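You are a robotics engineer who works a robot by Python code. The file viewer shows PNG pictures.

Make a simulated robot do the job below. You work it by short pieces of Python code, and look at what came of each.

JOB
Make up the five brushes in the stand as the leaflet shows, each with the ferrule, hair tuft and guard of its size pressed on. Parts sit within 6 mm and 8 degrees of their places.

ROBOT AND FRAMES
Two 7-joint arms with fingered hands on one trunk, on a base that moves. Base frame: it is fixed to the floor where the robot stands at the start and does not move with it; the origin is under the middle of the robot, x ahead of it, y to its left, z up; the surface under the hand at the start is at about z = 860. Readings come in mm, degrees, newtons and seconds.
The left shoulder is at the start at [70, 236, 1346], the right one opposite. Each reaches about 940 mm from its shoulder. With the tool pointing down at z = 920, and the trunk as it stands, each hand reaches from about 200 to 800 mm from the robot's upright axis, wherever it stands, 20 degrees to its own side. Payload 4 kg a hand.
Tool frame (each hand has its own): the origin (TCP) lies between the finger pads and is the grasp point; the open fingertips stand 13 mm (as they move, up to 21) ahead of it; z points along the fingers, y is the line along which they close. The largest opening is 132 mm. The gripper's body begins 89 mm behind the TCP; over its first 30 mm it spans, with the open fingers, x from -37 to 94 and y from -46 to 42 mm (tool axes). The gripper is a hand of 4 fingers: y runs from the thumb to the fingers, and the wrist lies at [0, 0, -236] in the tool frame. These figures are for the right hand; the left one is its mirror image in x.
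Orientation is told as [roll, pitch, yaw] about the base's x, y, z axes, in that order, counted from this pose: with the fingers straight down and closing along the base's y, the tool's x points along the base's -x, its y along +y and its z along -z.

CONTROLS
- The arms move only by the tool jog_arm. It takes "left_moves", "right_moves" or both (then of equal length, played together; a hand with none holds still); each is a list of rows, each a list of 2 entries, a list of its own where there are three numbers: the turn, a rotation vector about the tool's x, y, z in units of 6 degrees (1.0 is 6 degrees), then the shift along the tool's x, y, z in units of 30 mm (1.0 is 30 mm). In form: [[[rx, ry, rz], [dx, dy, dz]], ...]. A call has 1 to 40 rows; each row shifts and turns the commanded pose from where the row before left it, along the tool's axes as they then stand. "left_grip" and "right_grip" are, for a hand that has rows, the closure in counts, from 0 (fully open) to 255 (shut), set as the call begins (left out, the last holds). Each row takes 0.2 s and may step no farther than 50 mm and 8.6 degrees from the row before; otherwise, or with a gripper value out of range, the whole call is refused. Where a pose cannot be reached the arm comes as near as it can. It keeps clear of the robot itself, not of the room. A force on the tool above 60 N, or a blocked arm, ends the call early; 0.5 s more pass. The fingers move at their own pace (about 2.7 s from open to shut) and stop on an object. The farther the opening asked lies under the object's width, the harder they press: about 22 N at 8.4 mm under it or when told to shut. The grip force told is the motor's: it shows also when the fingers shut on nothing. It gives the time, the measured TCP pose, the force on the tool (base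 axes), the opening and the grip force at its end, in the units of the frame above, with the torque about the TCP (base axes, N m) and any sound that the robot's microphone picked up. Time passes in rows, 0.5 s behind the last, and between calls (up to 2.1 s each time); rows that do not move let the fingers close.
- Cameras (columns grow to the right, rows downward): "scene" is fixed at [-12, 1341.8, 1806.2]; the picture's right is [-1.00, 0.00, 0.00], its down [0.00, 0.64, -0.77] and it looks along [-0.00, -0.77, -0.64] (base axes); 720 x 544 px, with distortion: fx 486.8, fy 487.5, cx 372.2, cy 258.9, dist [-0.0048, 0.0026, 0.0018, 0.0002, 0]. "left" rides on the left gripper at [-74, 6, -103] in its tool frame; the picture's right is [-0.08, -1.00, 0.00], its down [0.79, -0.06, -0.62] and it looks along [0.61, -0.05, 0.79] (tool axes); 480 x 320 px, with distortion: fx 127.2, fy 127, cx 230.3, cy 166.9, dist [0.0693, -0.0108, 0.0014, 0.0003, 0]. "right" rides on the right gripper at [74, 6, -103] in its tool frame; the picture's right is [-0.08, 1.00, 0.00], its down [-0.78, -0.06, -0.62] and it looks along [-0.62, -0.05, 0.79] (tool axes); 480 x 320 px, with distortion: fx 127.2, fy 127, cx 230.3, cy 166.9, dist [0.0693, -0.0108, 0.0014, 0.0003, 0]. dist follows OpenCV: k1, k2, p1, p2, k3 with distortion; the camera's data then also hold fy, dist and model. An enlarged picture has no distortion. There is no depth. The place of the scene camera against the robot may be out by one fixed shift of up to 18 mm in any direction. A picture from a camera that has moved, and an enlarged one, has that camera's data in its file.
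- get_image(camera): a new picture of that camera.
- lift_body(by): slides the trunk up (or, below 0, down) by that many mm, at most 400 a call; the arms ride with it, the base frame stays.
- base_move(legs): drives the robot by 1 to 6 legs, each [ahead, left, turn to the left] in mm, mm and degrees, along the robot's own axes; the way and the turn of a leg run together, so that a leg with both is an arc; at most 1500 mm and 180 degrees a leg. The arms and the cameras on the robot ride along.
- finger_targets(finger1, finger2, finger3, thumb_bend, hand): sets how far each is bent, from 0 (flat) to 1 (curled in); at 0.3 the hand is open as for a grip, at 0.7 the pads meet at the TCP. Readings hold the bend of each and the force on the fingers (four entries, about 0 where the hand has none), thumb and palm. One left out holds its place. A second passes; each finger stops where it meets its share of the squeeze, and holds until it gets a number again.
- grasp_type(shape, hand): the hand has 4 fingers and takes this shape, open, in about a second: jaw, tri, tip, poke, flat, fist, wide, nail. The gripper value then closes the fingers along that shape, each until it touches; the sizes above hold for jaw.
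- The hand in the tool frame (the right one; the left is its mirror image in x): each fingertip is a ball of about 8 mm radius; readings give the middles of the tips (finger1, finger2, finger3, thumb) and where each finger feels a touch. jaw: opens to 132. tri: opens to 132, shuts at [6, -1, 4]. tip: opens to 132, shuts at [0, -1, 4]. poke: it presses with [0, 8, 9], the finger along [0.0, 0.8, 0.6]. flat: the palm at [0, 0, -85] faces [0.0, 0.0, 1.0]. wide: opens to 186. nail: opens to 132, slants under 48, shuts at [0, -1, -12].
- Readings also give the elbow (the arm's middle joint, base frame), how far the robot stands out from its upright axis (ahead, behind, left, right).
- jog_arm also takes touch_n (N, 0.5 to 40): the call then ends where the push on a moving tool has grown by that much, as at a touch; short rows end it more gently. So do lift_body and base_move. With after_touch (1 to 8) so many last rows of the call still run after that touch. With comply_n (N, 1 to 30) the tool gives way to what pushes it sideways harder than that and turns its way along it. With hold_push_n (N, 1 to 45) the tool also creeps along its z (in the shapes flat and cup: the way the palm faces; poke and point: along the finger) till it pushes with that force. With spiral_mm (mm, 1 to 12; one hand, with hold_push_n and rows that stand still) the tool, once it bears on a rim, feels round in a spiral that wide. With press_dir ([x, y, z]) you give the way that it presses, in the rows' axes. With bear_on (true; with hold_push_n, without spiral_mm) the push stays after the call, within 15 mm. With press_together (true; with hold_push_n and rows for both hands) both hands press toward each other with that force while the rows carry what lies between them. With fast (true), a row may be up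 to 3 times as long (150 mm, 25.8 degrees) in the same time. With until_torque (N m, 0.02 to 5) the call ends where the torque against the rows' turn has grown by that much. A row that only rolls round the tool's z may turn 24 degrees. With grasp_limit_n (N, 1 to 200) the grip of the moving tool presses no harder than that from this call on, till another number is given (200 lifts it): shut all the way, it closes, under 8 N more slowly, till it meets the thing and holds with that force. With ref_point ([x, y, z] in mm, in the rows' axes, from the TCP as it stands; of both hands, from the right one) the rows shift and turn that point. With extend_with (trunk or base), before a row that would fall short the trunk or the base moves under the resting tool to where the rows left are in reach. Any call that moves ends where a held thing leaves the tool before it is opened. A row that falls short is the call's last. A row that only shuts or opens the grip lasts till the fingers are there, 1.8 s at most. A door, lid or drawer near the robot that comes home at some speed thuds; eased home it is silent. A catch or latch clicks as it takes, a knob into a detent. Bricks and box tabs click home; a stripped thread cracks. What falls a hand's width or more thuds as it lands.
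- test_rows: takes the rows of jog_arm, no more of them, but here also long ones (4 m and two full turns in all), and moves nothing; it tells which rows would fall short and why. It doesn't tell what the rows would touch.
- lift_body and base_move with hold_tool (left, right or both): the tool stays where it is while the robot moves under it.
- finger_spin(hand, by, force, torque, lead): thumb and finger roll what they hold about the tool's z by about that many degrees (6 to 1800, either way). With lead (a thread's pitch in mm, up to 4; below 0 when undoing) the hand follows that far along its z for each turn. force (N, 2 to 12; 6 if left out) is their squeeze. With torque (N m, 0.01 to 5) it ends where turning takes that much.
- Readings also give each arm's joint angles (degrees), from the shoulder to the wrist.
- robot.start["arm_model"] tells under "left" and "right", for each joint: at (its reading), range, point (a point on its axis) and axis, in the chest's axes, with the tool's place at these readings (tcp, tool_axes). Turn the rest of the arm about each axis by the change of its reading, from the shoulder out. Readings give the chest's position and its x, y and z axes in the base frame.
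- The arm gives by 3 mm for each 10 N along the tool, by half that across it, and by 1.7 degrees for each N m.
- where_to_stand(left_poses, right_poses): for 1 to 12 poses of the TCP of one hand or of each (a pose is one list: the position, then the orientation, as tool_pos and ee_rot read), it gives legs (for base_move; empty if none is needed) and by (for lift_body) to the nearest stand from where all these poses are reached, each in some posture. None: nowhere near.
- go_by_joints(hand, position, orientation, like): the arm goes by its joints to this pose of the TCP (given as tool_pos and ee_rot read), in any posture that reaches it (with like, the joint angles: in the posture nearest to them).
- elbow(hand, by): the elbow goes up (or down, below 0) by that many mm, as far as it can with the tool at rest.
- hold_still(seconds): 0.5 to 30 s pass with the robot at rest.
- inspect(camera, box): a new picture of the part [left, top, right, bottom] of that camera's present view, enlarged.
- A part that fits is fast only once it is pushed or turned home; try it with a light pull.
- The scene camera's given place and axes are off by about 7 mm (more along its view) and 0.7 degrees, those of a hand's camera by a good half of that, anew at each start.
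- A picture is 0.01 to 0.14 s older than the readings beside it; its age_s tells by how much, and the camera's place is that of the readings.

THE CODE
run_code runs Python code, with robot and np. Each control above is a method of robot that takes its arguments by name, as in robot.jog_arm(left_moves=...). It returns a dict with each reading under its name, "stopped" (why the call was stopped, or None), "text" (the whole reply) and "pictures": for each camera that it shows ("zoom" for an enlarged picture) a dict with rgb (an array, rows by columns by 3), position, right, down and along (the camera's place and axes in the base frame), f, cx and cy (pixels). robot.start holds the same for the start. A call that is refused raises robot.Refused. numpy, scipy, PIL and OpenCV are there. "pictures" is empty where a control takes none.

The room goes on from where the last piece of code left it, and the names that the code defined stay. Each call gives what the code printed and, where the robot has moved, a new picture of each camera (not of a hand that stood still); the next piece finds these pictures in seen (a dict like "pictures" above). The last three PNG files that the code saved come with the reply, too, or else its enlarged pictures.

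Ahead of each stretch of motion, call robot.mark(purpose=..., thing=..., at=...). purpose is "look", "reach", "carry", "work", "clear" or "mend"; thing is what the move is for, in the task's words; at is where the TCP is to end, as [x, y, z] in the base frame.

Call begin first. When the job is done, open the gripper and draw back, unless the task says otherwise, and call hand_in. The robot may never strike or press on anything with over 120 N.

Request:
begin()

```text
The code runs in /workdir/runs/start0.
t: 0.0
left_tool_pos: [385.4, 142.8, 1167.7]
left_ee_rot: [0.1, 0.1, 0.1]
left_contact_force: [-0.1, -0.5, 0.4]
left_ft_torque: [0.0, 0.0, 0.0]
left_finger_gap: 131.9
left_finger_force: 0.0
left_shape: jaw
left_bend: [0.3, 0.3, 0.3, 0.3]
left_finger forces: [0.1, 0.0, 0.0, 0.0, 0.0, 0.1]
left_fingertips: [[-22.6, 74.1, 4.2], [0.3, 73.8, 4.8], [22.3, 74.1, 4.1], [0.8, -76.2, 4.2]]
left_joint angles: [121.5, 38.1, -97.5, 132.1, -82.3, 26.3, -85.8]
left_elbow: [320.4, 423.3, 1494.2]
right_tool_pos: [454.8, -167.5, 1157.6]
right_ee_rot: [0.0, 0.1, 0.0]
right_contact_force: [-0.1, 0.0, 0.3]
right_ft_torque: [-0.01, 0.01, -0.02]
right_finger_gap: 132.0
right_finger_force: 0.0
right_shape: jaw
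right_bend: [0.3, 0.3, 0.3, 0.3]
right_finger forces: [0.0, 0.0, 0.0, 0.0, 0.0, 0.0]
right_fingertips: [[22.7, 74.0, 4.9], [-0.5, 74.6, 4.9], [-23.4, 73.7, 5.3], [-0.6, -75.0, 4.2]]
right_joint angles: [119.8, 38.5, -103.5, 118.7, -83.7, 22.7, 78.7]
right_elbow: [327.2, -426.8, 1481.3]
trunk travel left (down, up): [-825.0, 115.0]
robot x, y, heading: [2.0, -2.0, 0.1]
stands out: [501.0, 288.0, 495.0, 500.0]
chest position: [4.4, 0.8, 1345.3]
chest axes: [[1.0, 0.0, -0.0033], [0.0, 1.0, 0.0], [0.0033, 0.0, 1.0]]
at 0 s; pictures: scene, right, left
```

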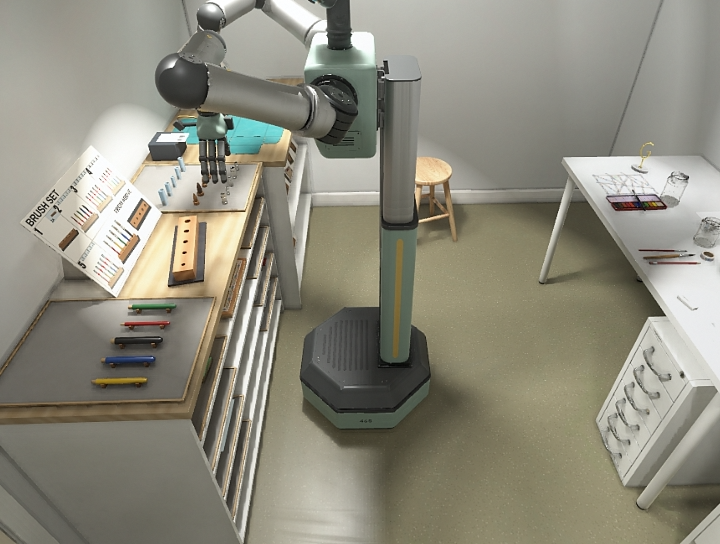

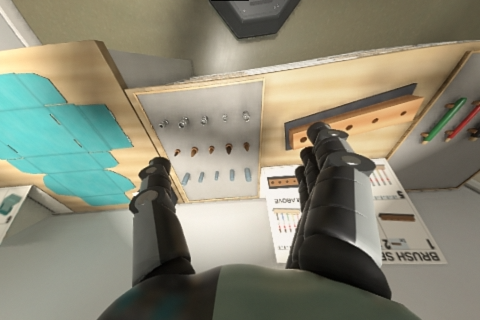

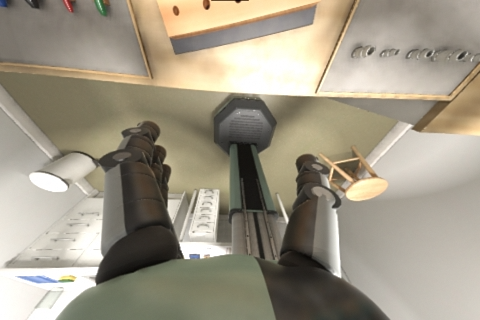

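```python
import numpy as np, cv2
from PIL import Image
print(robot.start.keys())
for k,v in robot.start['pictures'].items():
    print(k,{a:(b if a!='rgb' else b.shape) for a,b in v.items()})
r=robot.inspect(camera='scene',box=[15,135,175,305])
Image.fromarray(r['pictures']['zoom']['rgb']).save('a.png')
print({a:(b if a!='rgb' else b.shape) for a,b in r['pictures']['zoom'].items()})
r=robot.inspect(camera='scene',box=[130,140,270,240])
Image.fromarray(r['pictures']['zoom']['rgb']).save('b.png')
r=robot.inspect(camera='scene',box=[70,280,220,400])
Image.fromarray(r['pictures']['zoom']['rgb']).save('c.png')
print(robot.start['arm_model'])
```

```text
dict_keys(['stopped', 'text', 't', 'left_tool_pos', 'left_ee_rot', 'left_contact_force', 'left_ft_torque', 'left_finger_gap', 'left_finger_force', 'left_shape', 'left_bend', 'left_finger forces', 'left_fingertips', 'left_joint angles', 'left_elbow', 'right_tool_pos', 'right_ee_rot', 'right_contact_force', 'right_ft_torque', 'right_finger_gap', 'right_finger_force', 'right_shape', 'right_bend', 'right_finger forces', 'right_fingertips', 'right_joint angles', 'right_elbow', 'trunk travel left (down, up)', 'robot x, y, heading', 'stands out', 'chest position', 'chest axes', 'pictures', 'arm_model'])
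scene {'position': array([ -12. , 1341.8, 1806.2]), 'right': array([-1.   ,  0.001,  0.   ]), 'down': array([ 6.000e-04,  6.416e-01, -7.670e-01]), 'along': array([-7.000e-04, -7.670e-01, -6.416e-01]), 'f': 486.8, 'cx': 372.2, 'cy': 258.9, 'fy': 487.5, 'dist': array([-0.0048,  0.0026,  0.0018,  0.0002,  0.    ]), 'model': 'radial', 'age_s': 0.09, 'rgb': (544, 720, 3)}
right {'position': array([ 380.7, -162.3, 1260.1]), 'right': array([ 7.600e-02,  9.971e-01, -4.000e-04]), 'down': array([ 0.7857, -0.0596,  0.6158]), 'along': array([ 0.6139, -0.0471, -0.7879]), 'f': 127.2, 'cx': 230.3, 'cy': 166.9, 'fy': 127.0, 'dist': array([ 0.0693, -0.0108,  0.0014,  0.0003,  0.    ]), 'model': 'radial', 'age_s': 0.027, 'rgb': (320, 480, 3)}
left {'position': array([ 459.7,  148.1, 1269.2]), 'right': array([ 7.880e-02, -9.969e-01,  6.000e-04]), 'down': array([-0.7834, -0.0616,  0.6185]), 'along': array([-0.6165, -0.0491, -0.7859]), 'f': 127.2, 'cx': 230.3, 'cy': 166.9, 'fy': 127.0, 'dist': array([ 0.0693, -0.0108,  0.0014,  0.0003,  0.    ]), 'model': 'radial', 'age_s': 0.027, 'rgb': (320, 480, 3)}
{'position': array([ -12. , 1341.8, 1806.2]), 'right': array([-1.   ,  0.001,  0.   ]), 'down': array([ 6.000e-04,  6.416e-01, -7.670e-01]), 'along': array([-7.000e-04, -7.670e-01, -6.416e-01]), 'f': 1560.1, 'cx': 1202.3, 'cy': 399.3, 'age_s': 0.09, 'rgb': (546, 720, 3)}
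{'left': {'at': [121.51, 38.13, -97.45, 132.08, -82.25, 26.33, -85.77], 'range': [[-66.0, 170.0], [-23.0, 147.0], [-147.0, 147.0], [2.0, 144.0], [-84.0, 84.0], [-115.0, 115.0], [-172.0, 172.0]], 'point': [[65.6, 162.3, 0.5], [65.6, 235.5, 0.5], [135.3, 299.9, 43.6], [316.5, 425.6, 150.7], [341.3, 145.4, 131.1], [376.4, 142.8, 60.9], [376.7, 142.8, 5.9]], 'axis': [[0.0, -1.0, 0.0], [-0.5254, 0.0, 0.8509], [-0.6693, -0.6175, -0.4133], [0.4528, 0.102, -0.8857], [-0.8915, 0.0645, -0.4484], [0.0723, 0.9974, -0.0003], [-0.0054, 0.0007, 1.0]], 'slides': [False, False, False, False, False, False, False], 'tcp': [377.7, 142.7, -175.4], 'tool_axes': [[-1.0, -0.0015, -0.0054], [-0.0015, 1.0, -0.0007], [0.0054, -0.0007, -1.0]]}, 'right': {'at': [119.8, 38.51, -103.52, 118.73, -83.68, 22.7, 78.74], 'range': [[-66.0, 170.0], [-23.0, 147.0], [-147.0, 147.0], [2.0, 144.0], [-84.0, 84.0], [-115.0, 115.0], [-172.0, 172.0]], 'point': [[65.6, -162.2, 0.5], [65.6, -235.5, 0.5], [136.2, -300.4, 41.3], [321.1, -427.9, 139.5], [415.7, -162.7, 123.7], [445.8, -168.7, 51.5], [446.1, -168.7, -3.5]], 'axis': [[0.0, -1.0, 0.0], [0.4998, 0.0, -0.8662], [0.6778, -0.6226, 0.3911], [-0.3599, 0.1829, 0.9149], [0.9025, -0.1803, 0.3911], [0.1954, 0.9807, 0.001], [0.0056, -0.0001, -1.0]], 'slides': [False, False, False, False, False, False, False], 'tcp': [447.2, -168.7, -184.9], 'tool_axes': [[-1.0, 0.0001, -0.0056], [0.0001, 1.0, -0.0001], [0.0056, -0.0001, -1.0]]}}
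at 0 s; pictures: a.png, b.png, c.png
```

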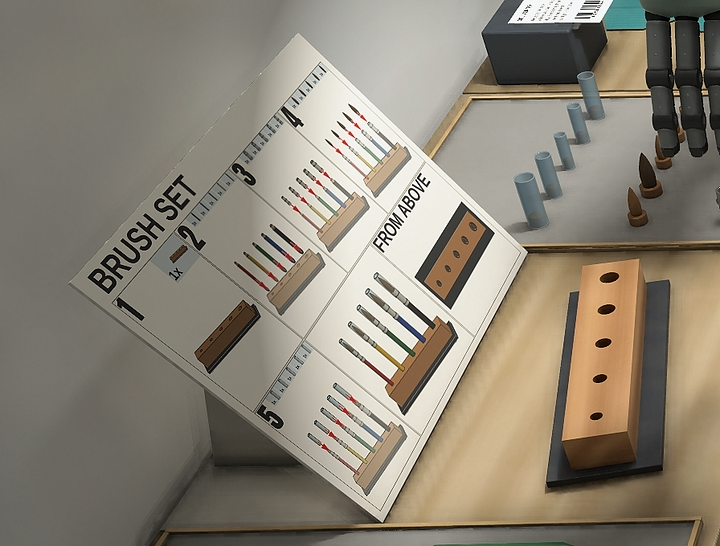

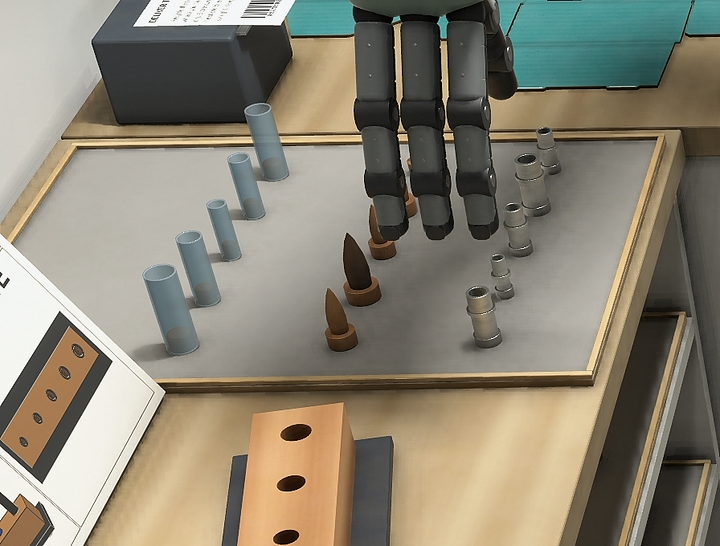

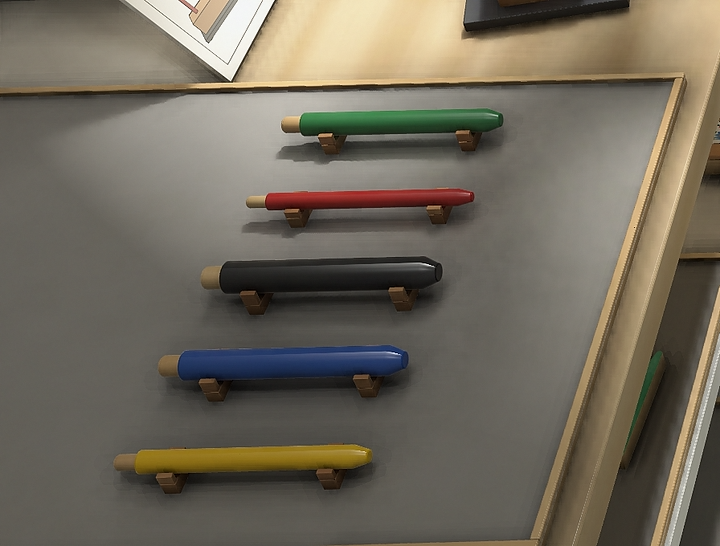

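```python
def zoom(cam,box,name=None):
    r=robot.inspect(camera=cam,box=[int(b) for b in box])
    p=r['pictures']['zoom']
    if name: Image.fromarray(p['rgb']).save(name)
    return p
z1=zoom('scene',[45,140,125,220],'a.png')
z2=zoom('scene',[65,185,140,290],'b.png')
z3=zoom('right',[255,150,455,280],'c.png')
```

```text
at 0 s; pictures: a.png, b.png, c.png
```

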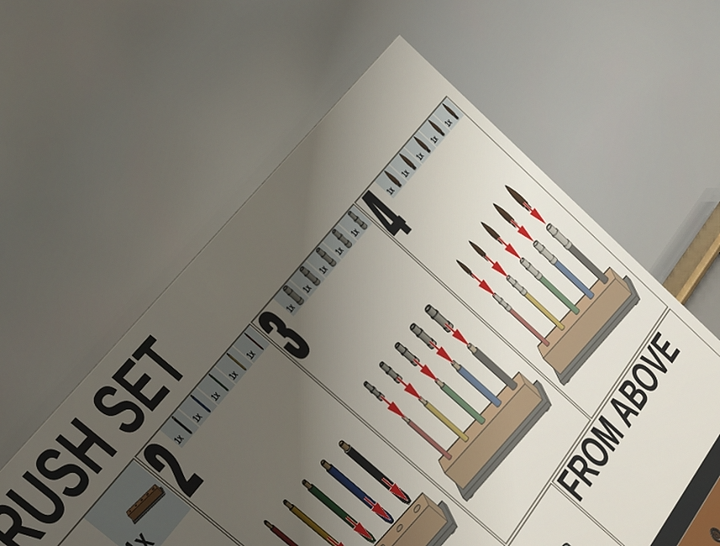

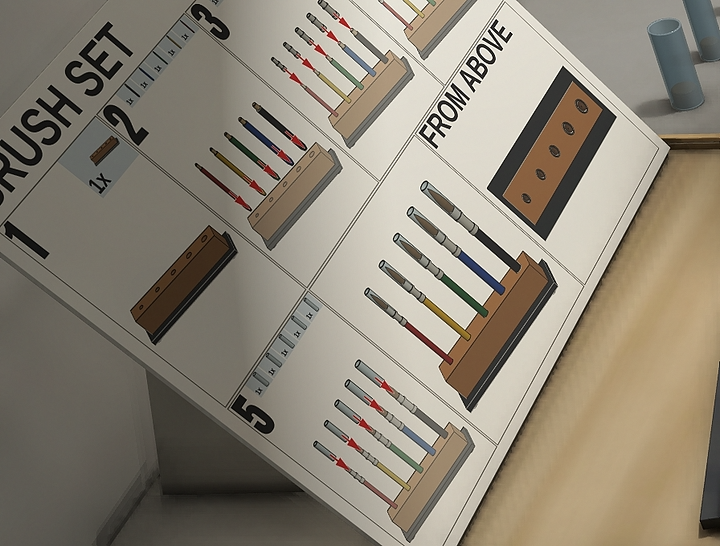

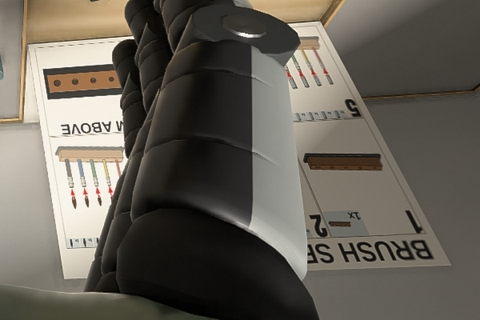

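```python
z1=zoom('scene',[88,212,143,267],'a.png')
z2=zoom('scene',[150,150,210,215],'b.png')
z3=zoom('scene',[190,155,250,215],'c.png')
print(z1['rgb'].shape)
```

```text
(546, 720, 3)
at 0 s; pictures: a.png, b.png, c.png
```

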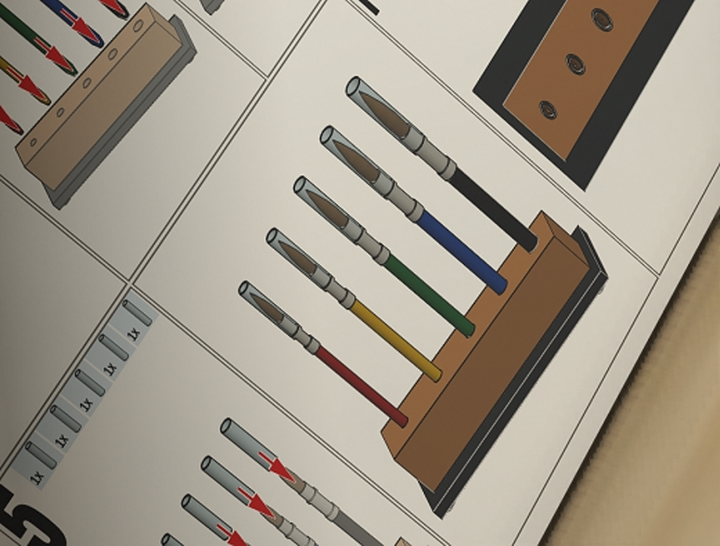

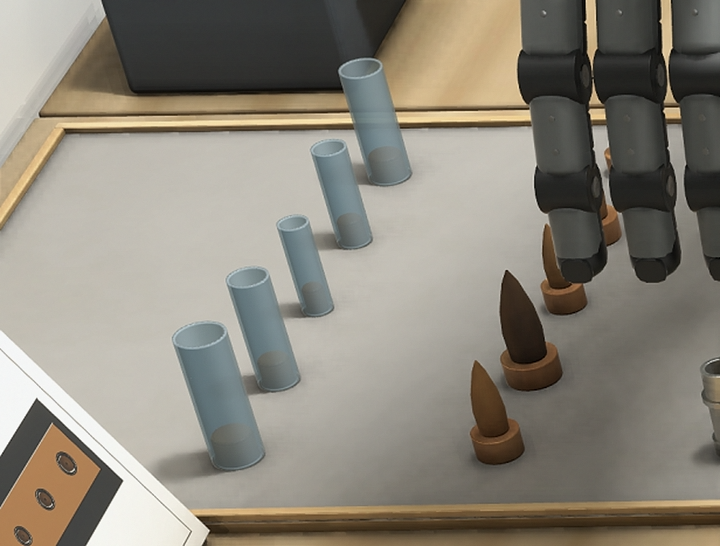

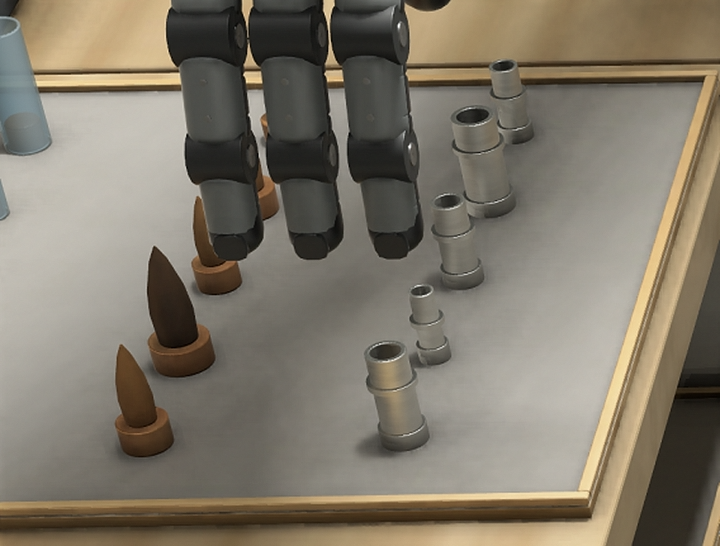

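```python
z1=zoom('right',[150,100,270,190],'a.png')
z2=zoom('right',[275,75,435,160],'b.png')
z3=zoom('left',[340,20,480,90],'c.png')
print(z1['rgb'].shape,z2['rgb'].shape,z3['rgb'].shape)
```

```text
(320, 480, 3) (320, 480, 3) (320, 480, 3)
at 0 s; pictures: a.png, b.png, c.png
```

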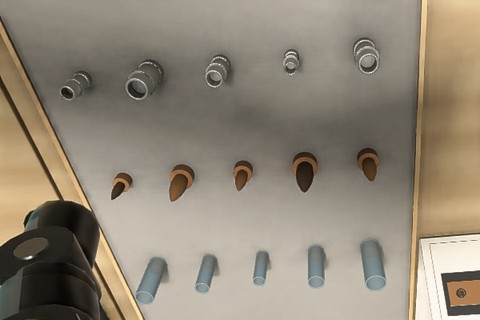

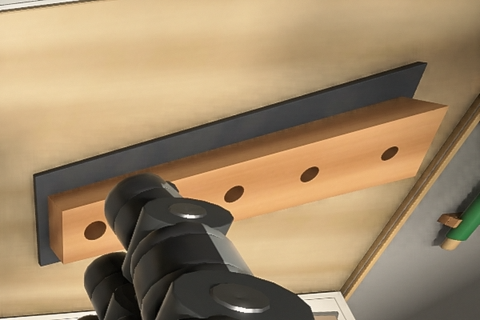

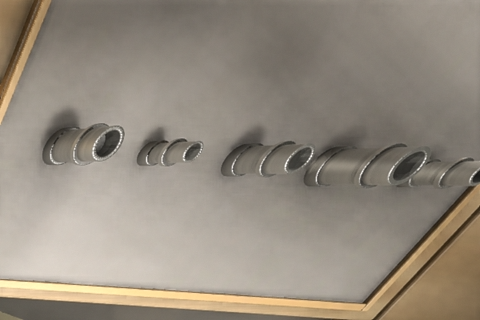

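```python
import pickle
Z={}
def zoom(cam,box,key=None,save=True,up=1):
    r=robot.inspect(camera=cam,box=[int(round(b)) for b in box])
    p=dict(r['pictures']['zoom']); p['cam']=cam
    if key:
        Z[key]=p
        if save:
            im=Image.fromarray(p['rgb'])
            if up!=1: im=im.resize((im.width*up,im.height*up),Image.BICUBIC)
            im.save(key+'.png')
    return p
def ray(p,u,v):
    if 'dist' in p:
        K=np.array([[p['f'],0,p['cx']],[0,p.get('fy',p['f']),p['cy']],[0,0,1]])
        x,y=cv2.undistortPoints(np.array([[[u,v]]],float),K,np.array(p['dist'],float))[0,0]
    else:
        x=(u-p['cx'])/p['f']; y=(v-p['cy'])/p['f']
    d=np.array(p['along'])+x*np.array(p['right'])+y*np.array(p['down'])
    return np.array(p['position'],float), d/np.linalg.norm(d)
def onz(p,u,v,z):
    o,d=ray(p,u,v); return o+d*(z-o[2])/d[2]
def proj(p,X):
    X=np.asarray(X,float)-p['position']
    c=np.stack([X@p['right'],X@p['down'],X@p['along']],-1)
    x=c[...,0]/c[...,2]; y=c[...,1]/c[...,2]
    if 'dist' in p:
        k1,k2,p1,p2,k3=p['dist']; r2=x*x+y*y; s=1+k1*r2+k2*r2*r2+k3*r2**3
        x,y=x*s+2*p1*x*y+p2*(r2+2*x*x), y*s+p1*(r2+2*y*y)+2*p2*x*y
    return np.stack([p['f']*x+p['cx'],p.get('fy',p['f'])*y+p['cy']],-1)
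def tri(rays):
    A=np.zeros((3,3));b=np.zeros(3)
    for o,d in rays:
        M=np.eye(3)-np.outer(d,d);A+=M;b+=M@o
    X=np.linalg.solve(A,b)
    return X,[np.linalg.norm(np.cross(X-o,d)) for o,d in rays]
np.set_printoptions(precision=2,suppress=True,linewidth=150)
zoom('right',[155,105,215,145],'r0a',up=2)
zoom('right',[195,105,255,145],'r0b',up=2)
zoom('right',[175,140,255,193],'r0c',up=2)
for k in Z: print(k,Z[k]['f'],Z[k]['cx'],Z[k]['cy'],Z[k]['along'])
```

```text
r0a 1028.2 598.5 494.1 [ 0.61 -0.05 -0.79]
r0b 1023.5 282.1 494.1 [ 0.61 -0.05 -0.79]
r0c 769.7 330.7 162.2 [ 0.61 -0.05 -0.79]
at 0 s; pictures: r0a.png, r0b.png, r0c.png
```

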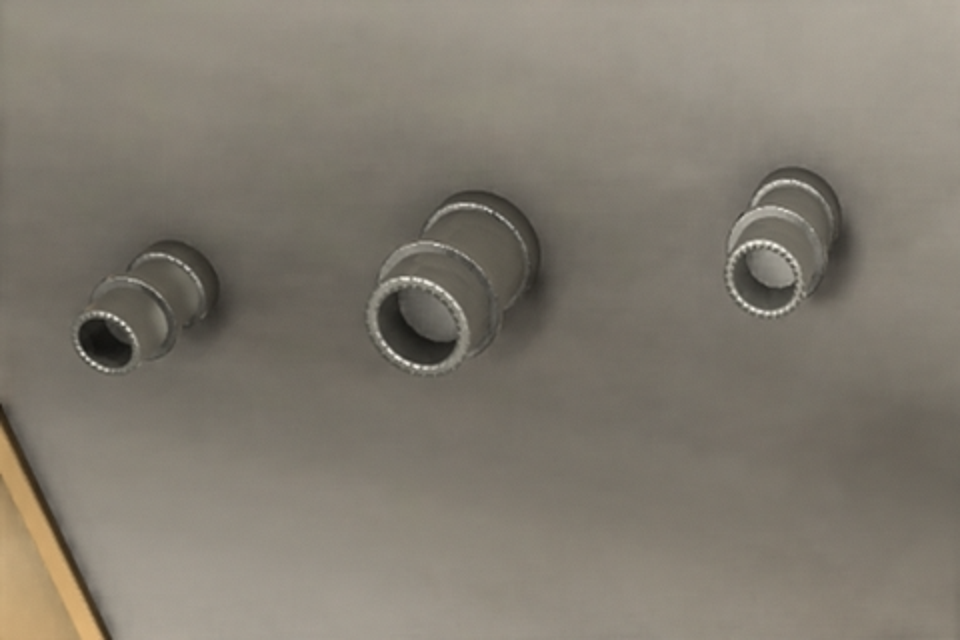

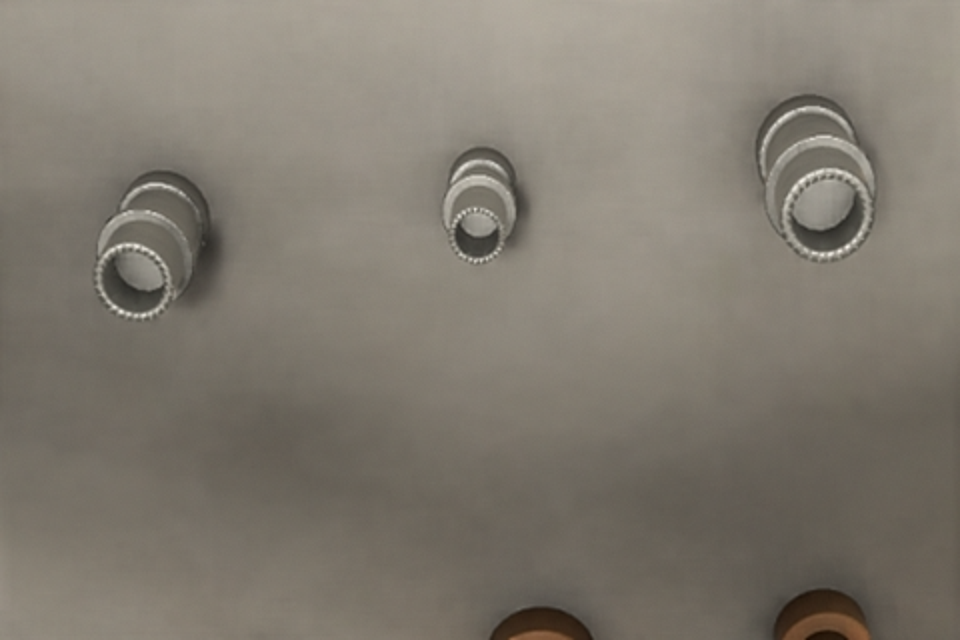

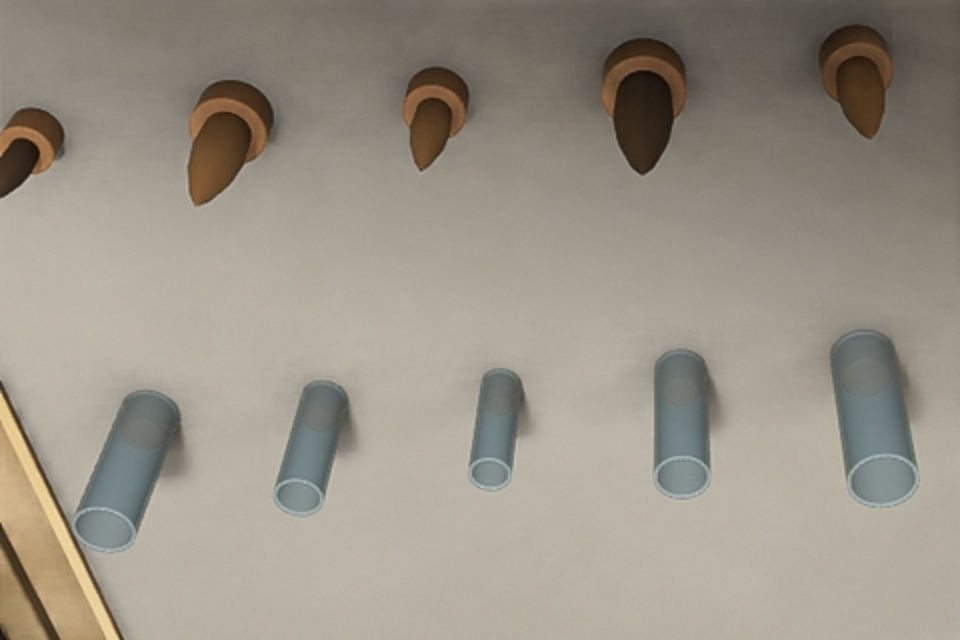

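```python
zoom('scene',[190,155,250,215],'s0a')
zoom('scene',[150,150,210,215],'s0b')
zoom('left',[345,30,425,75],'l0a',up=2)
```

```text
at 0 s; pictures: s0a.png, s0b.png, l0a.png
```

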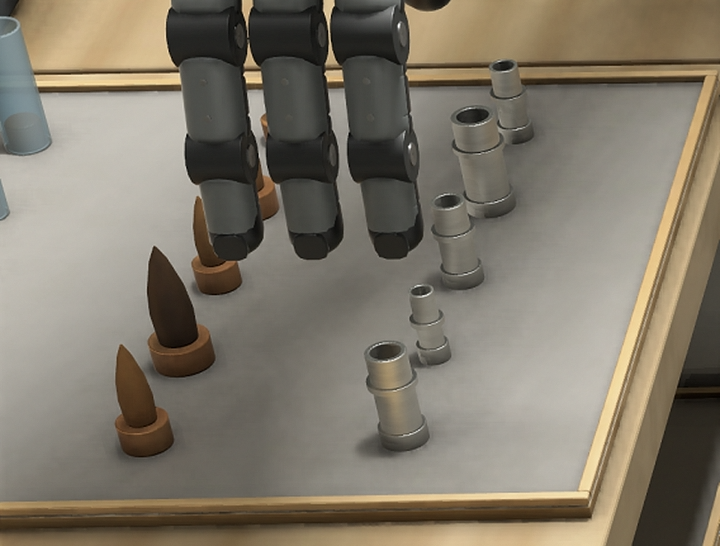

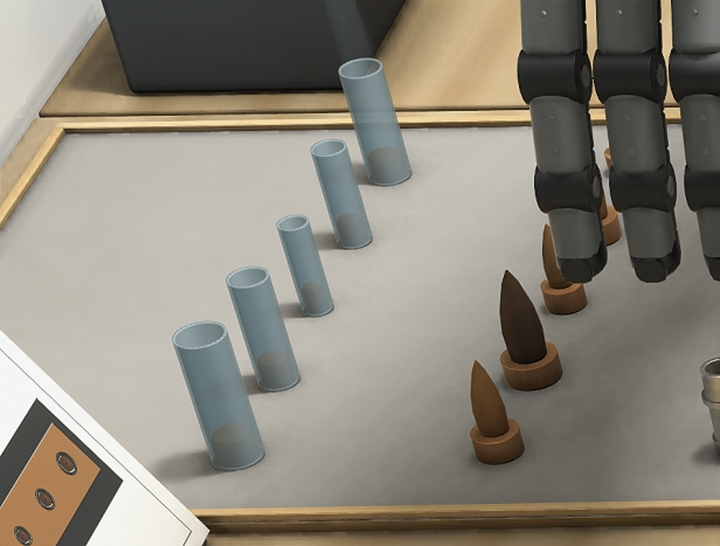

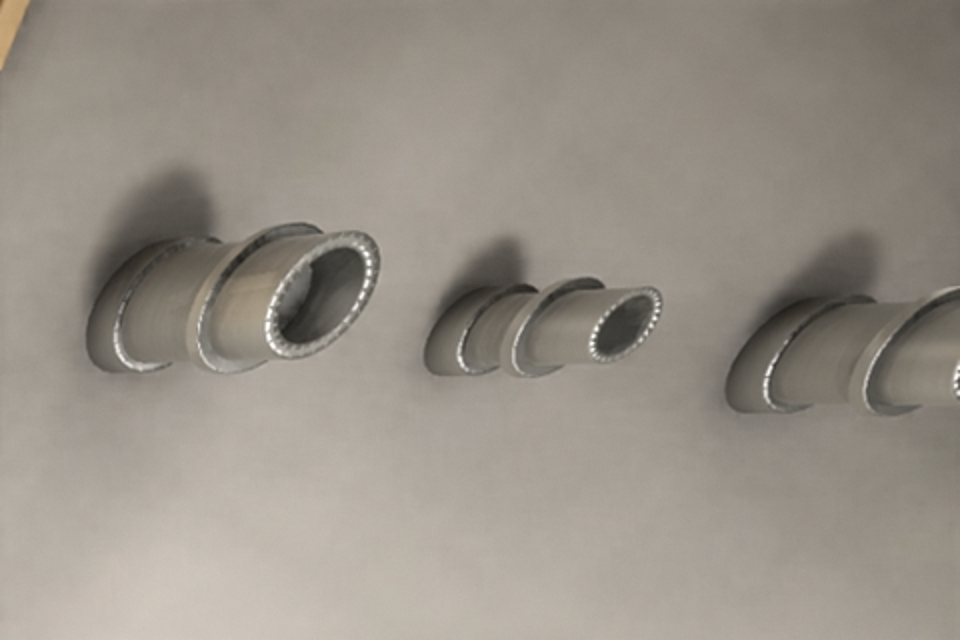

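```python
zoom('scene',[150,208,230,292],'s0c',up=2)
zoom('right',[345,85,425,138],'r0d',up=2)
zoom('left',[160,0,260,60],'l0b',up=2)
```

```text
at 0 s; pictures: s0c.png, r0d.png, l0b.png
```

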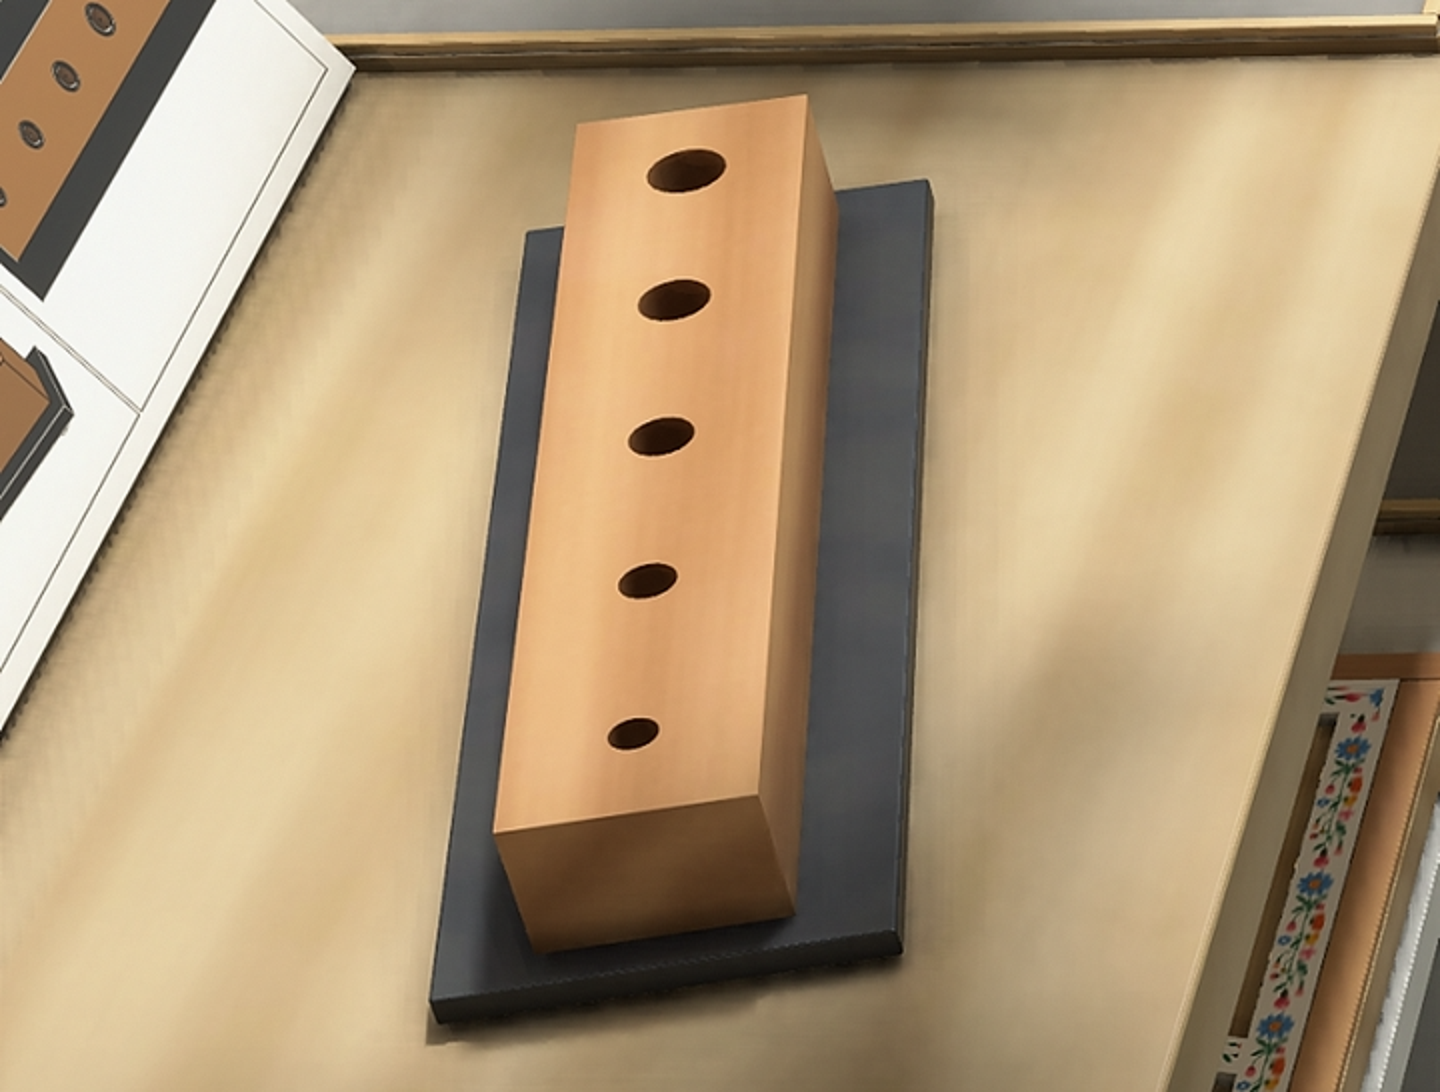

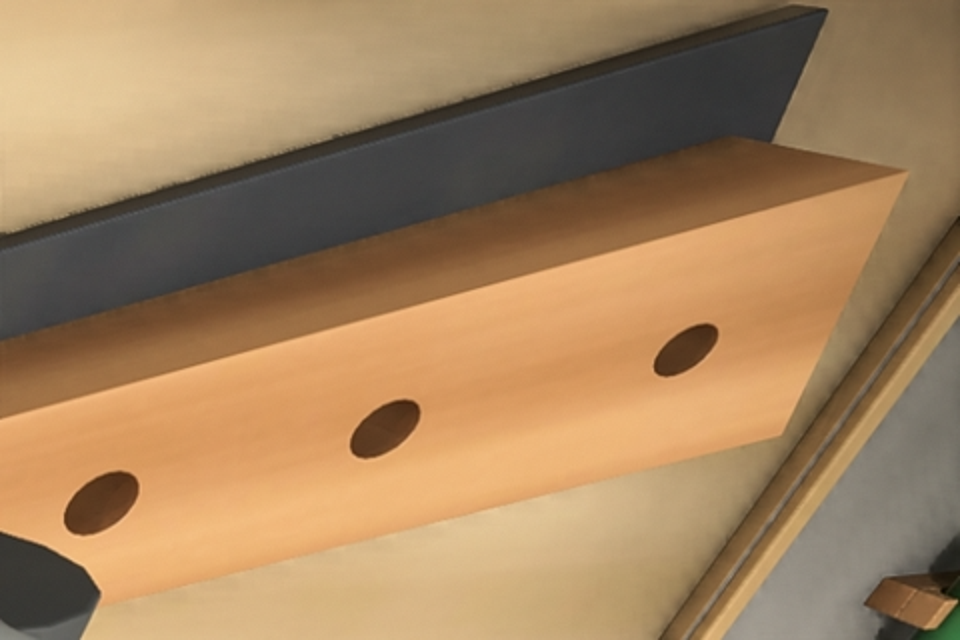

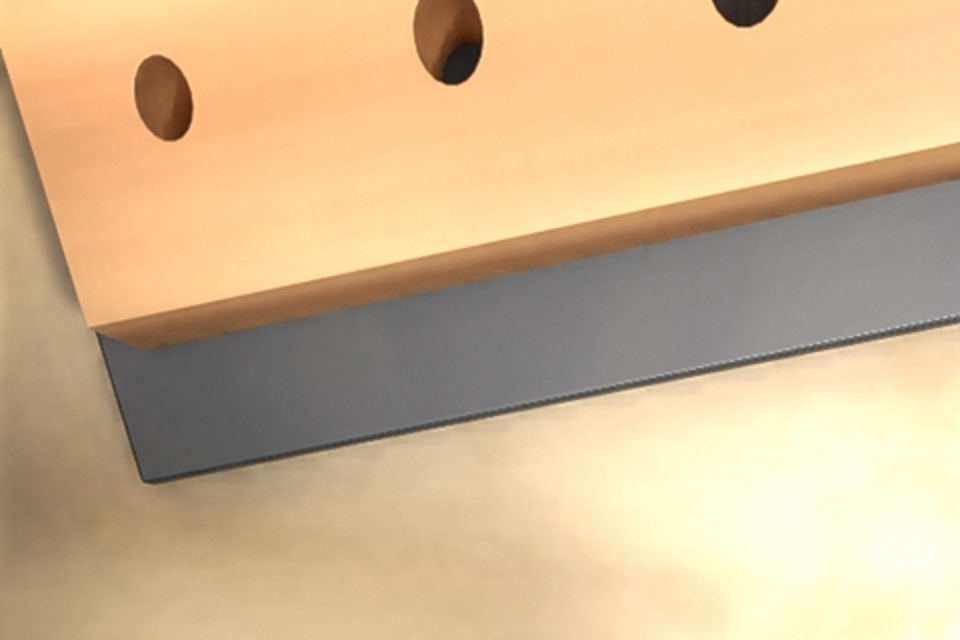

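```python
zoom('scene',[85,295,185,395],'s0d',up=2)
zoom('right',[410,85,480,150],'r0e',up=2)
zoom('left',[0,0,120,50],'l0c',up=2)
```

```text
at 0 s; pictures: s0d.png, r0e.png, l0c.png
```

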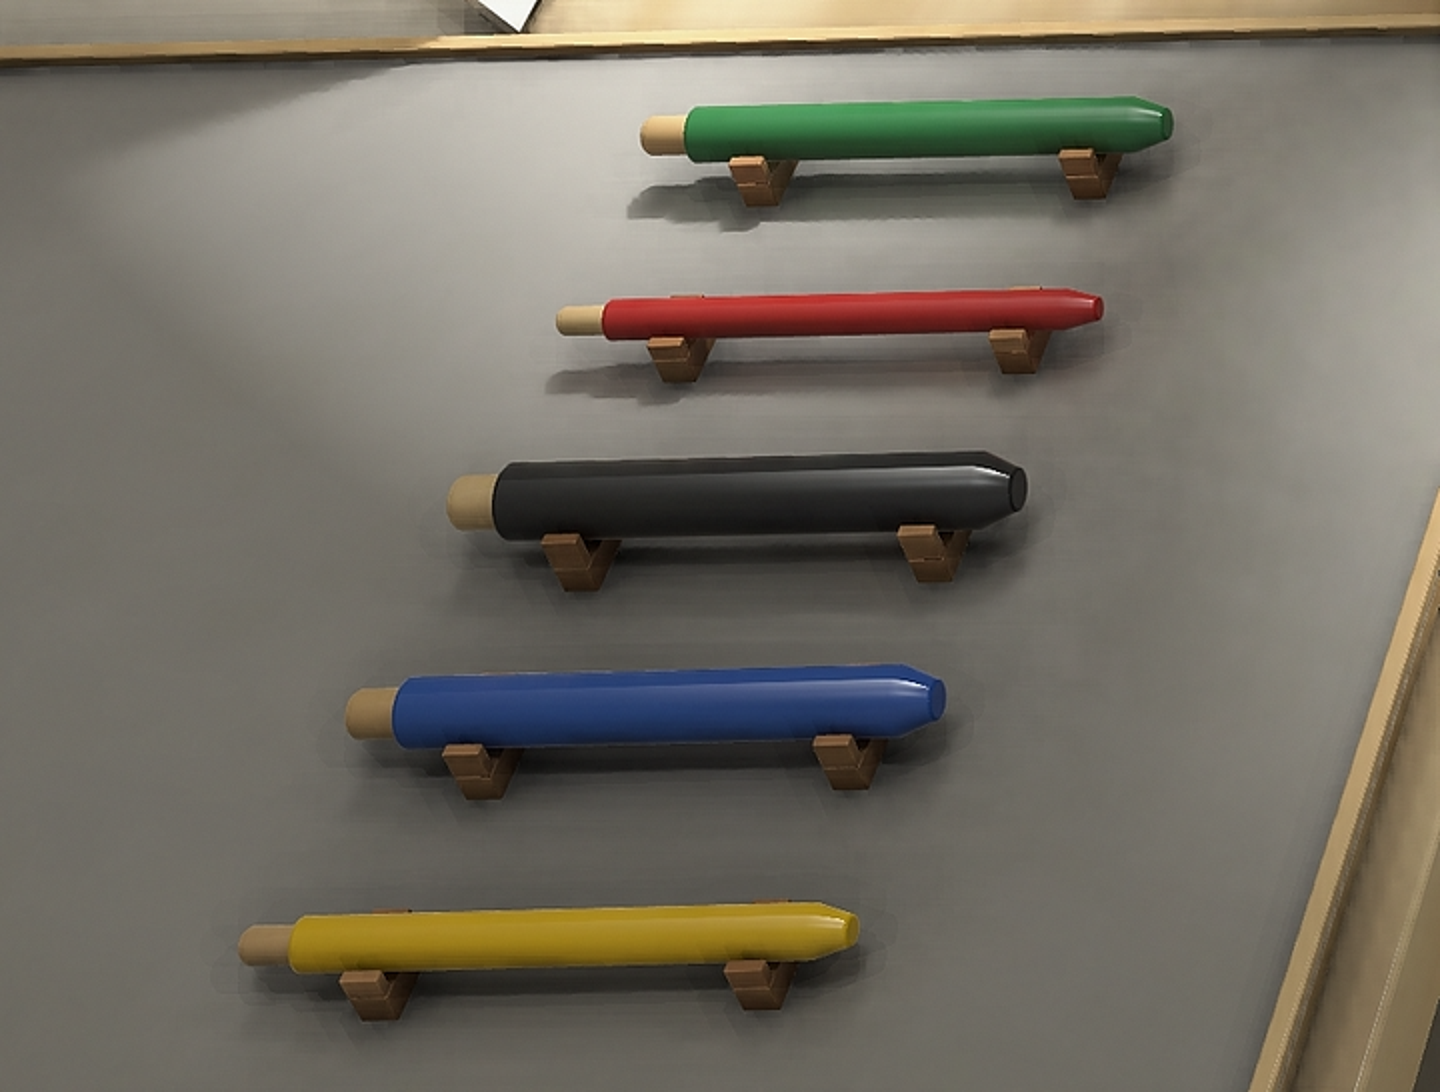

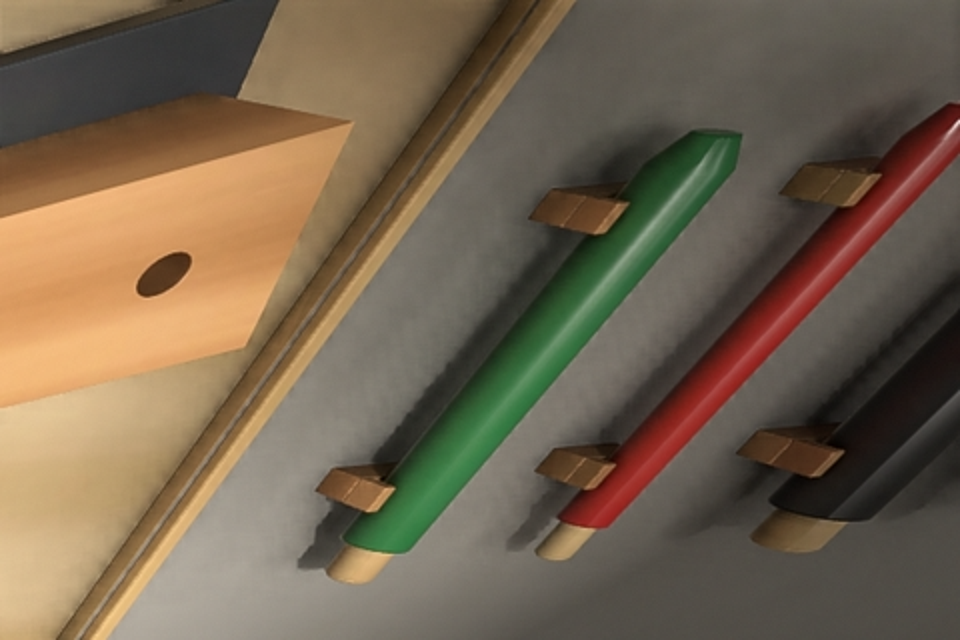

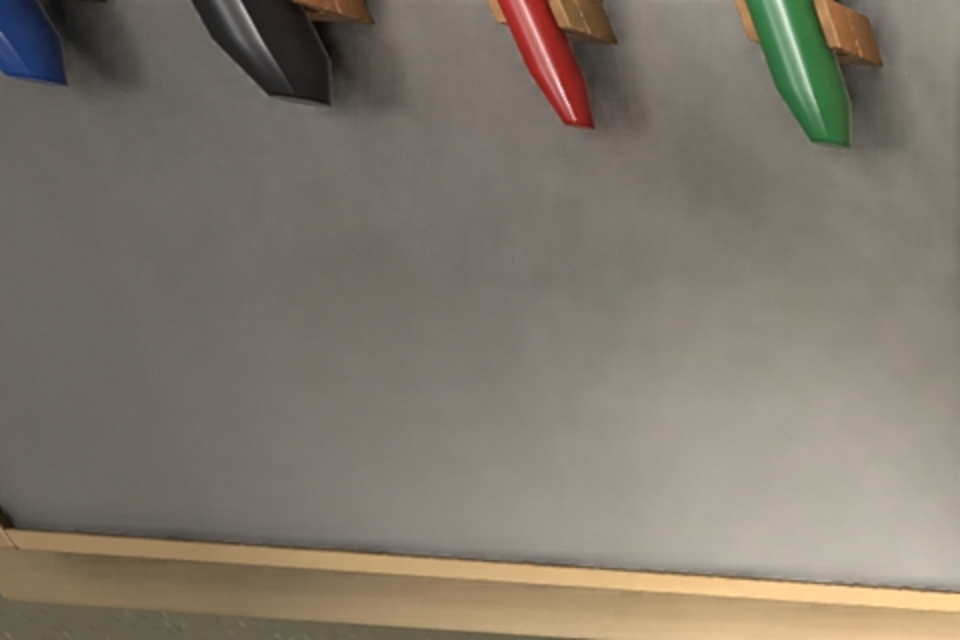

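```python
from scipy.spatial.transform import Rotation as Rot
from scipy.optimize import least_squares
OBS=[]
def ob(key,up,**pts):
    for n,(u,v) in pts.items():
        OBS.append((key,n,(u+0.5)/up-0.5,(v+0.5)/up-0.5))
ob('r0a',2,F1=(105,343),F2=(417,326),F3=(764,279))
ob('r0b',2,F4=(477,235),F5=(826,215))
ob('s0a',1,F1=(504,66),F2=(472,116),F3=(448,201),F4=(421,290),F5=(386,351),T5=(122,344),T4=(155,246),T3=(197,196))
ob('l0a',2,F5=(323,295),F4=(626,325))
ob('r0c',2,T2=(197,206),T3=(421,170),T4=(642,175),T5=(870,139),G1=(105,529),G2=(299,497),G3=(490,474),G4=(682,477),G5=(883,480))
ob('s0b',1,G1=(361,68),G2=(328,148),G3=(292,223),G4=(248,278),G5=(200,334))
ob('s0c',2,H5=(686,171),H4=(674,300),H3=(661,437),H2=(647,580),H1=(633,733),Ca=(758,795),Cb=(494,833),Cc=(806,95),Cd=(577,125),Ce=(794,913),Cf=(898,931))
ob('r0d',2,H3=(101,503),H2=(385,429),H1=(686,350),Ca=(907,171),Cb=(781,435),Ce=(735,137),Cf=(827,10))
ob('l0b',2,H1=(164,98),H2=(448,37),Ca=(89,328),Ce=(147,350),Cf=(144,481))
ob('s0d',2,Bg=(1167,123),Br=(1098,308),Bk=(1018,489),Bb=(937,698),By=(853,930),Sg=(692,134),Sr=(608,319),Sk=(505,501),Sb=(404,713),Sy=(298,945))
ob('r0e',2,Bg=(717,133),Sg=(376,545),Sr=(584,523),Sk=(822,510))
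ob('l0c',2,Bg=(830,143),Br=(579,125),Bk=(300,100))
names=sorted(set(o[1] for o in OBS))
for n in names:
    rs=[ray(Z[k],u,v) for k,m,u,v in OBS if m==n]
    if len(rs)>1:
        X,e=tri(rs);print(n,X,np.array(e))
```

```text
Bg [509.61 413.19 867.47] [7.94 7.68 9.71]
Bk [509.64 531.9  864.96] [6.03 6.03]
Br [511.65 470.84 859.7 ] [6.46 6.46]
Ca [492.59 286.23 891.45] [ 9.73  8.02 11.2 ]
Cb [548.73 309.78 894.18] [3.32 3.32]
Ce [492.69 285.75 856.38] [10.09  8.3  11.84]
Cf [468.59 290.33 855.02] [10.    7.83 11.2 ]
F1 [ 521.9  -390.13  858.87] [7.31 7.31]
F2 [ 518.55 -321.6   872.38] [7.11 7.11]
F3 [ 514.51 -253.8   870.9 ] [6.45 6.45]
F4 [ 504.04 -189.49  881.56] [ 3.75 15.78 15.53]
F5 [ 502.16 -127.84  891.3 ] [ 4.27 15.03 15.24]
G1 [ 744.46 -382.06  884.77] [2.39 2.39]
G2 [ 739.89 -314.41  879.86] [1.79 1.79]
G3 [ 735.22 -247.88  879.24] [1.4 1.4]
G4 [ 730.69 -182.47  890.47] [1.51 1.51]
G5 [ 726.3  -117.89  902.12] [1.12 1.12]
H1 [526.98 265.1  891.46] [ 9.26  8.31 11.45]
H2 [540.03 209.35 891.25] [ 9.99  8.12 12.31]
H3 [555.59 165.   890.52] [3.58 3.58]
Sg [627.09 425.13 871.43] [2.29 2.29]
Sk [622.48 545.48 875.71] [2.53 2.53]
Sr [624.54 485.14 870.53] [2.31 2.31]
T3 [ 620.97 -251.99  874.33] [2.45 2.45]
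T4 [ 616.88 -185.93  890.43] [1.95 1.95]
T5 [ 612.83 -120.92  885.72] [1.99 1.99]
at 0 s; pictures: none, as the robot has not moved
```

```python
CAL={'scene':np.zeros(6),'left':np.zeros(6),'right':np.zeros(6)}
def cor(p,c=None):
    c=CAL[p['cam']] if c is None else c
    R=np.stack([p['right'],p['down'],p['along']],1)
    U,_,Vt=np.linalg.svd(R);R=U@Vt
    R2=R@Rot.from_rotvec(np.radians(c[3:])).as_matrix()
    q=dict(p);q['position']=np.array(p['position'])+R@c[:3];q['right'],q['down'],q['along']=R2.T
    return q
PT={}
def BA(extra=None,verbose=True,sig={'scene':(12,0.7),'left':(3,0.4),'right':(3,0.4)}):
    names=sorted(n for n in set(o[1] for o in OBS) if sum(o[1]==n for o in OBS)>1)
    idx={n:i for i,n in enumerate(names)}
    X0=[tri([ray(cor(Z[k]),u,v) for k,m,u,v in OBS if m==n])[0] for n in names]
    cams=['scene','left','right']
    x0=np.concatenate([np.concatenate([CAL[c] for c in cams]),np.ravel(X0)])
    O=[o for o in OBS if o[1] in idx]
    def res(x):
        C={c:x[6*i:6*i+6] for i,c in enumerate(cams)};X=x[18:].reshape(-1,3)
        P={k:cor(Z[k],C[Z[k]['cam']]) for k in set(o[0] for o in O)}
        r=[]
        for k,n,u,v in O:
            p=P[k];d=(X[idx[n]]-p['position'])
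            dist=np.linalg.norm(d);depth=d@p['along']
            e=(proj(p,X[idx[n]])-[u,v])/p['f']*depth*(depth/dist)
            r+=list(e/0.5)
        for c in cams: r+=list(C[c][:3]/sig[c][0])+list(C[c][3:]/sig[c][1])
        if extra: r+=extra({n:X[idx[n]] for n in names},C)
        return np.array(r)
    s=least_squares(res,x0,loss='soft_l1',f_scale=2)
    for i,c in enumerate(cams): CAL[c]=s.x[6*i:6*i+6]
    X=s.x[18:].reshape(-1,3)
    for n in names: PT[n]=X[idx[n]]
    r=res(s.x)
    if verbose:
        print(CAL)
        for n in names: print(n,PT[n],[ (o[0],round(float(np.hypot(*r[2*j:2*j+2]))*0.5,1)) for j,o in enumerate(O) if o[1]==n])
    return s
def ex(P,C):
    r=[]
    zs=[P[n][2] for n in ['H1','H2','H3','Ca','Cb']]
    r+=list((np.array(zs)-np.mean(zs))/0.3)
    r+=list((P['Ca']-P['Ce'])[:2]/0.5)
    return r
s=BA(ex)
```

```text
{'scene': array([ 3.58, -6.87,  6.38,  0.57,  0.34,  0.24]), 'left': array([-2.34,  1.19, -1.03, -0.06, -0.13, -0.17]), 'right': array([-1.59, -0.34,  1.82,  0.1 , -0.13,  0.14])}
Bg [503.62 398.25 881.76] [('s0d', 0.1), ('r0e', 0.1), ('l0c', 0.1)]
Bk [500.79 517.65 883.46] [('s0d', 0.0), ('l0c', 0.0)]
Br [502.27 457.97 879.62] [('s0d', 0.0), ('l0c', 0.0)]
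Ca [486.37 274.38 906.36] [('s0c', 0.2), ('r0d', 0.2), ('l0b', 0.0)]
Cb [540.21 287.02 906.44] [('s0c', 0.1), ('r0d', 0.1)]
Ce [486.33 274.35 871.65] [('s0c', 0.2), ('r0d', 0.2), ('l0b', 0.4)]
Cf [462.95 278.87 869.95] [('s0c', 0.3), ('r0d', 0.2), ('l0b', 0.2)]
F1 [ 498.68 -367.01  902.1 ] [('r0a', 0.1), ('s0a', 0.1)]
F2 [ 497.61 -307.6   910.73] [('r0a', 0.3), ('s0a', 0.3)]
F3 [ 495.96 -248.02  904.84] [('r0a', 0.0), ('s0a', 0.0)]
F4 [ 494.6  -188.4   898.95] [('r0b', 0.0), ('s0a', 0.1), ('l0a', 0.0)]
F5 [ 493.28 -129.1   907.49] [('r0b', 0.1), ('s0a', 0.0), ('l0a', 0.1)]
G1 [ 707.18 -361.87  923.71] [('r0c', 0.1), ('s0b', 0.1)]
G2 [ 706.59 -302.83  915.03] [('r0c', 0.0), ('s0b', 0.0)]
G3 [ 705.34 -243.32  910.9 ] [('r0c', 0.0), ('s0b', 0.0)]
G4 [ 703.7  -183.69  918.59] [('r0c', 0.2), ('s0b', 0.2)]
G5 [ 701.94 -123.99  927.05] [('r0c', 0.1), ('s0b', 0.1)]
H1 [519.63 253.71 906.51] [('s0c', 0.1), ('r0d', 0.1), ('l0b', 0.1)]
H2 [531.97 199.44 906.53] [('s0c', 0.4), ('r0d', 0.0), ('l0b', 0.3)]
H3 [544.65 145.27 906.49] [('s0c', 0.1), ('r0d', 0.1)]
Sg [618.39 401.48 882.08] [('s0d', 0.0), ('r0e', 0.0)]
Sk [615.52 521.08 884.25] [('s0d', 0.1), ('r0e', 0.1)]
Sr [616.67 461.06 880.1 ] [('s0d', 0.0), ('r0e', 0.0)]
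T3 [ 595.7  -245.76  908.78] [('s0a', 0.1), ('r0c', 0.1)]
T4 [ 594.16 -186.27  920.63] [('s0a', 0.1), ('r0c', 0.1)]
T5 [ 592.68 -126.72  912.67] [('s0a', 0.3), ('r0c', 0.3)]
at 0 s; pictures: none, as the robot has not moved
```

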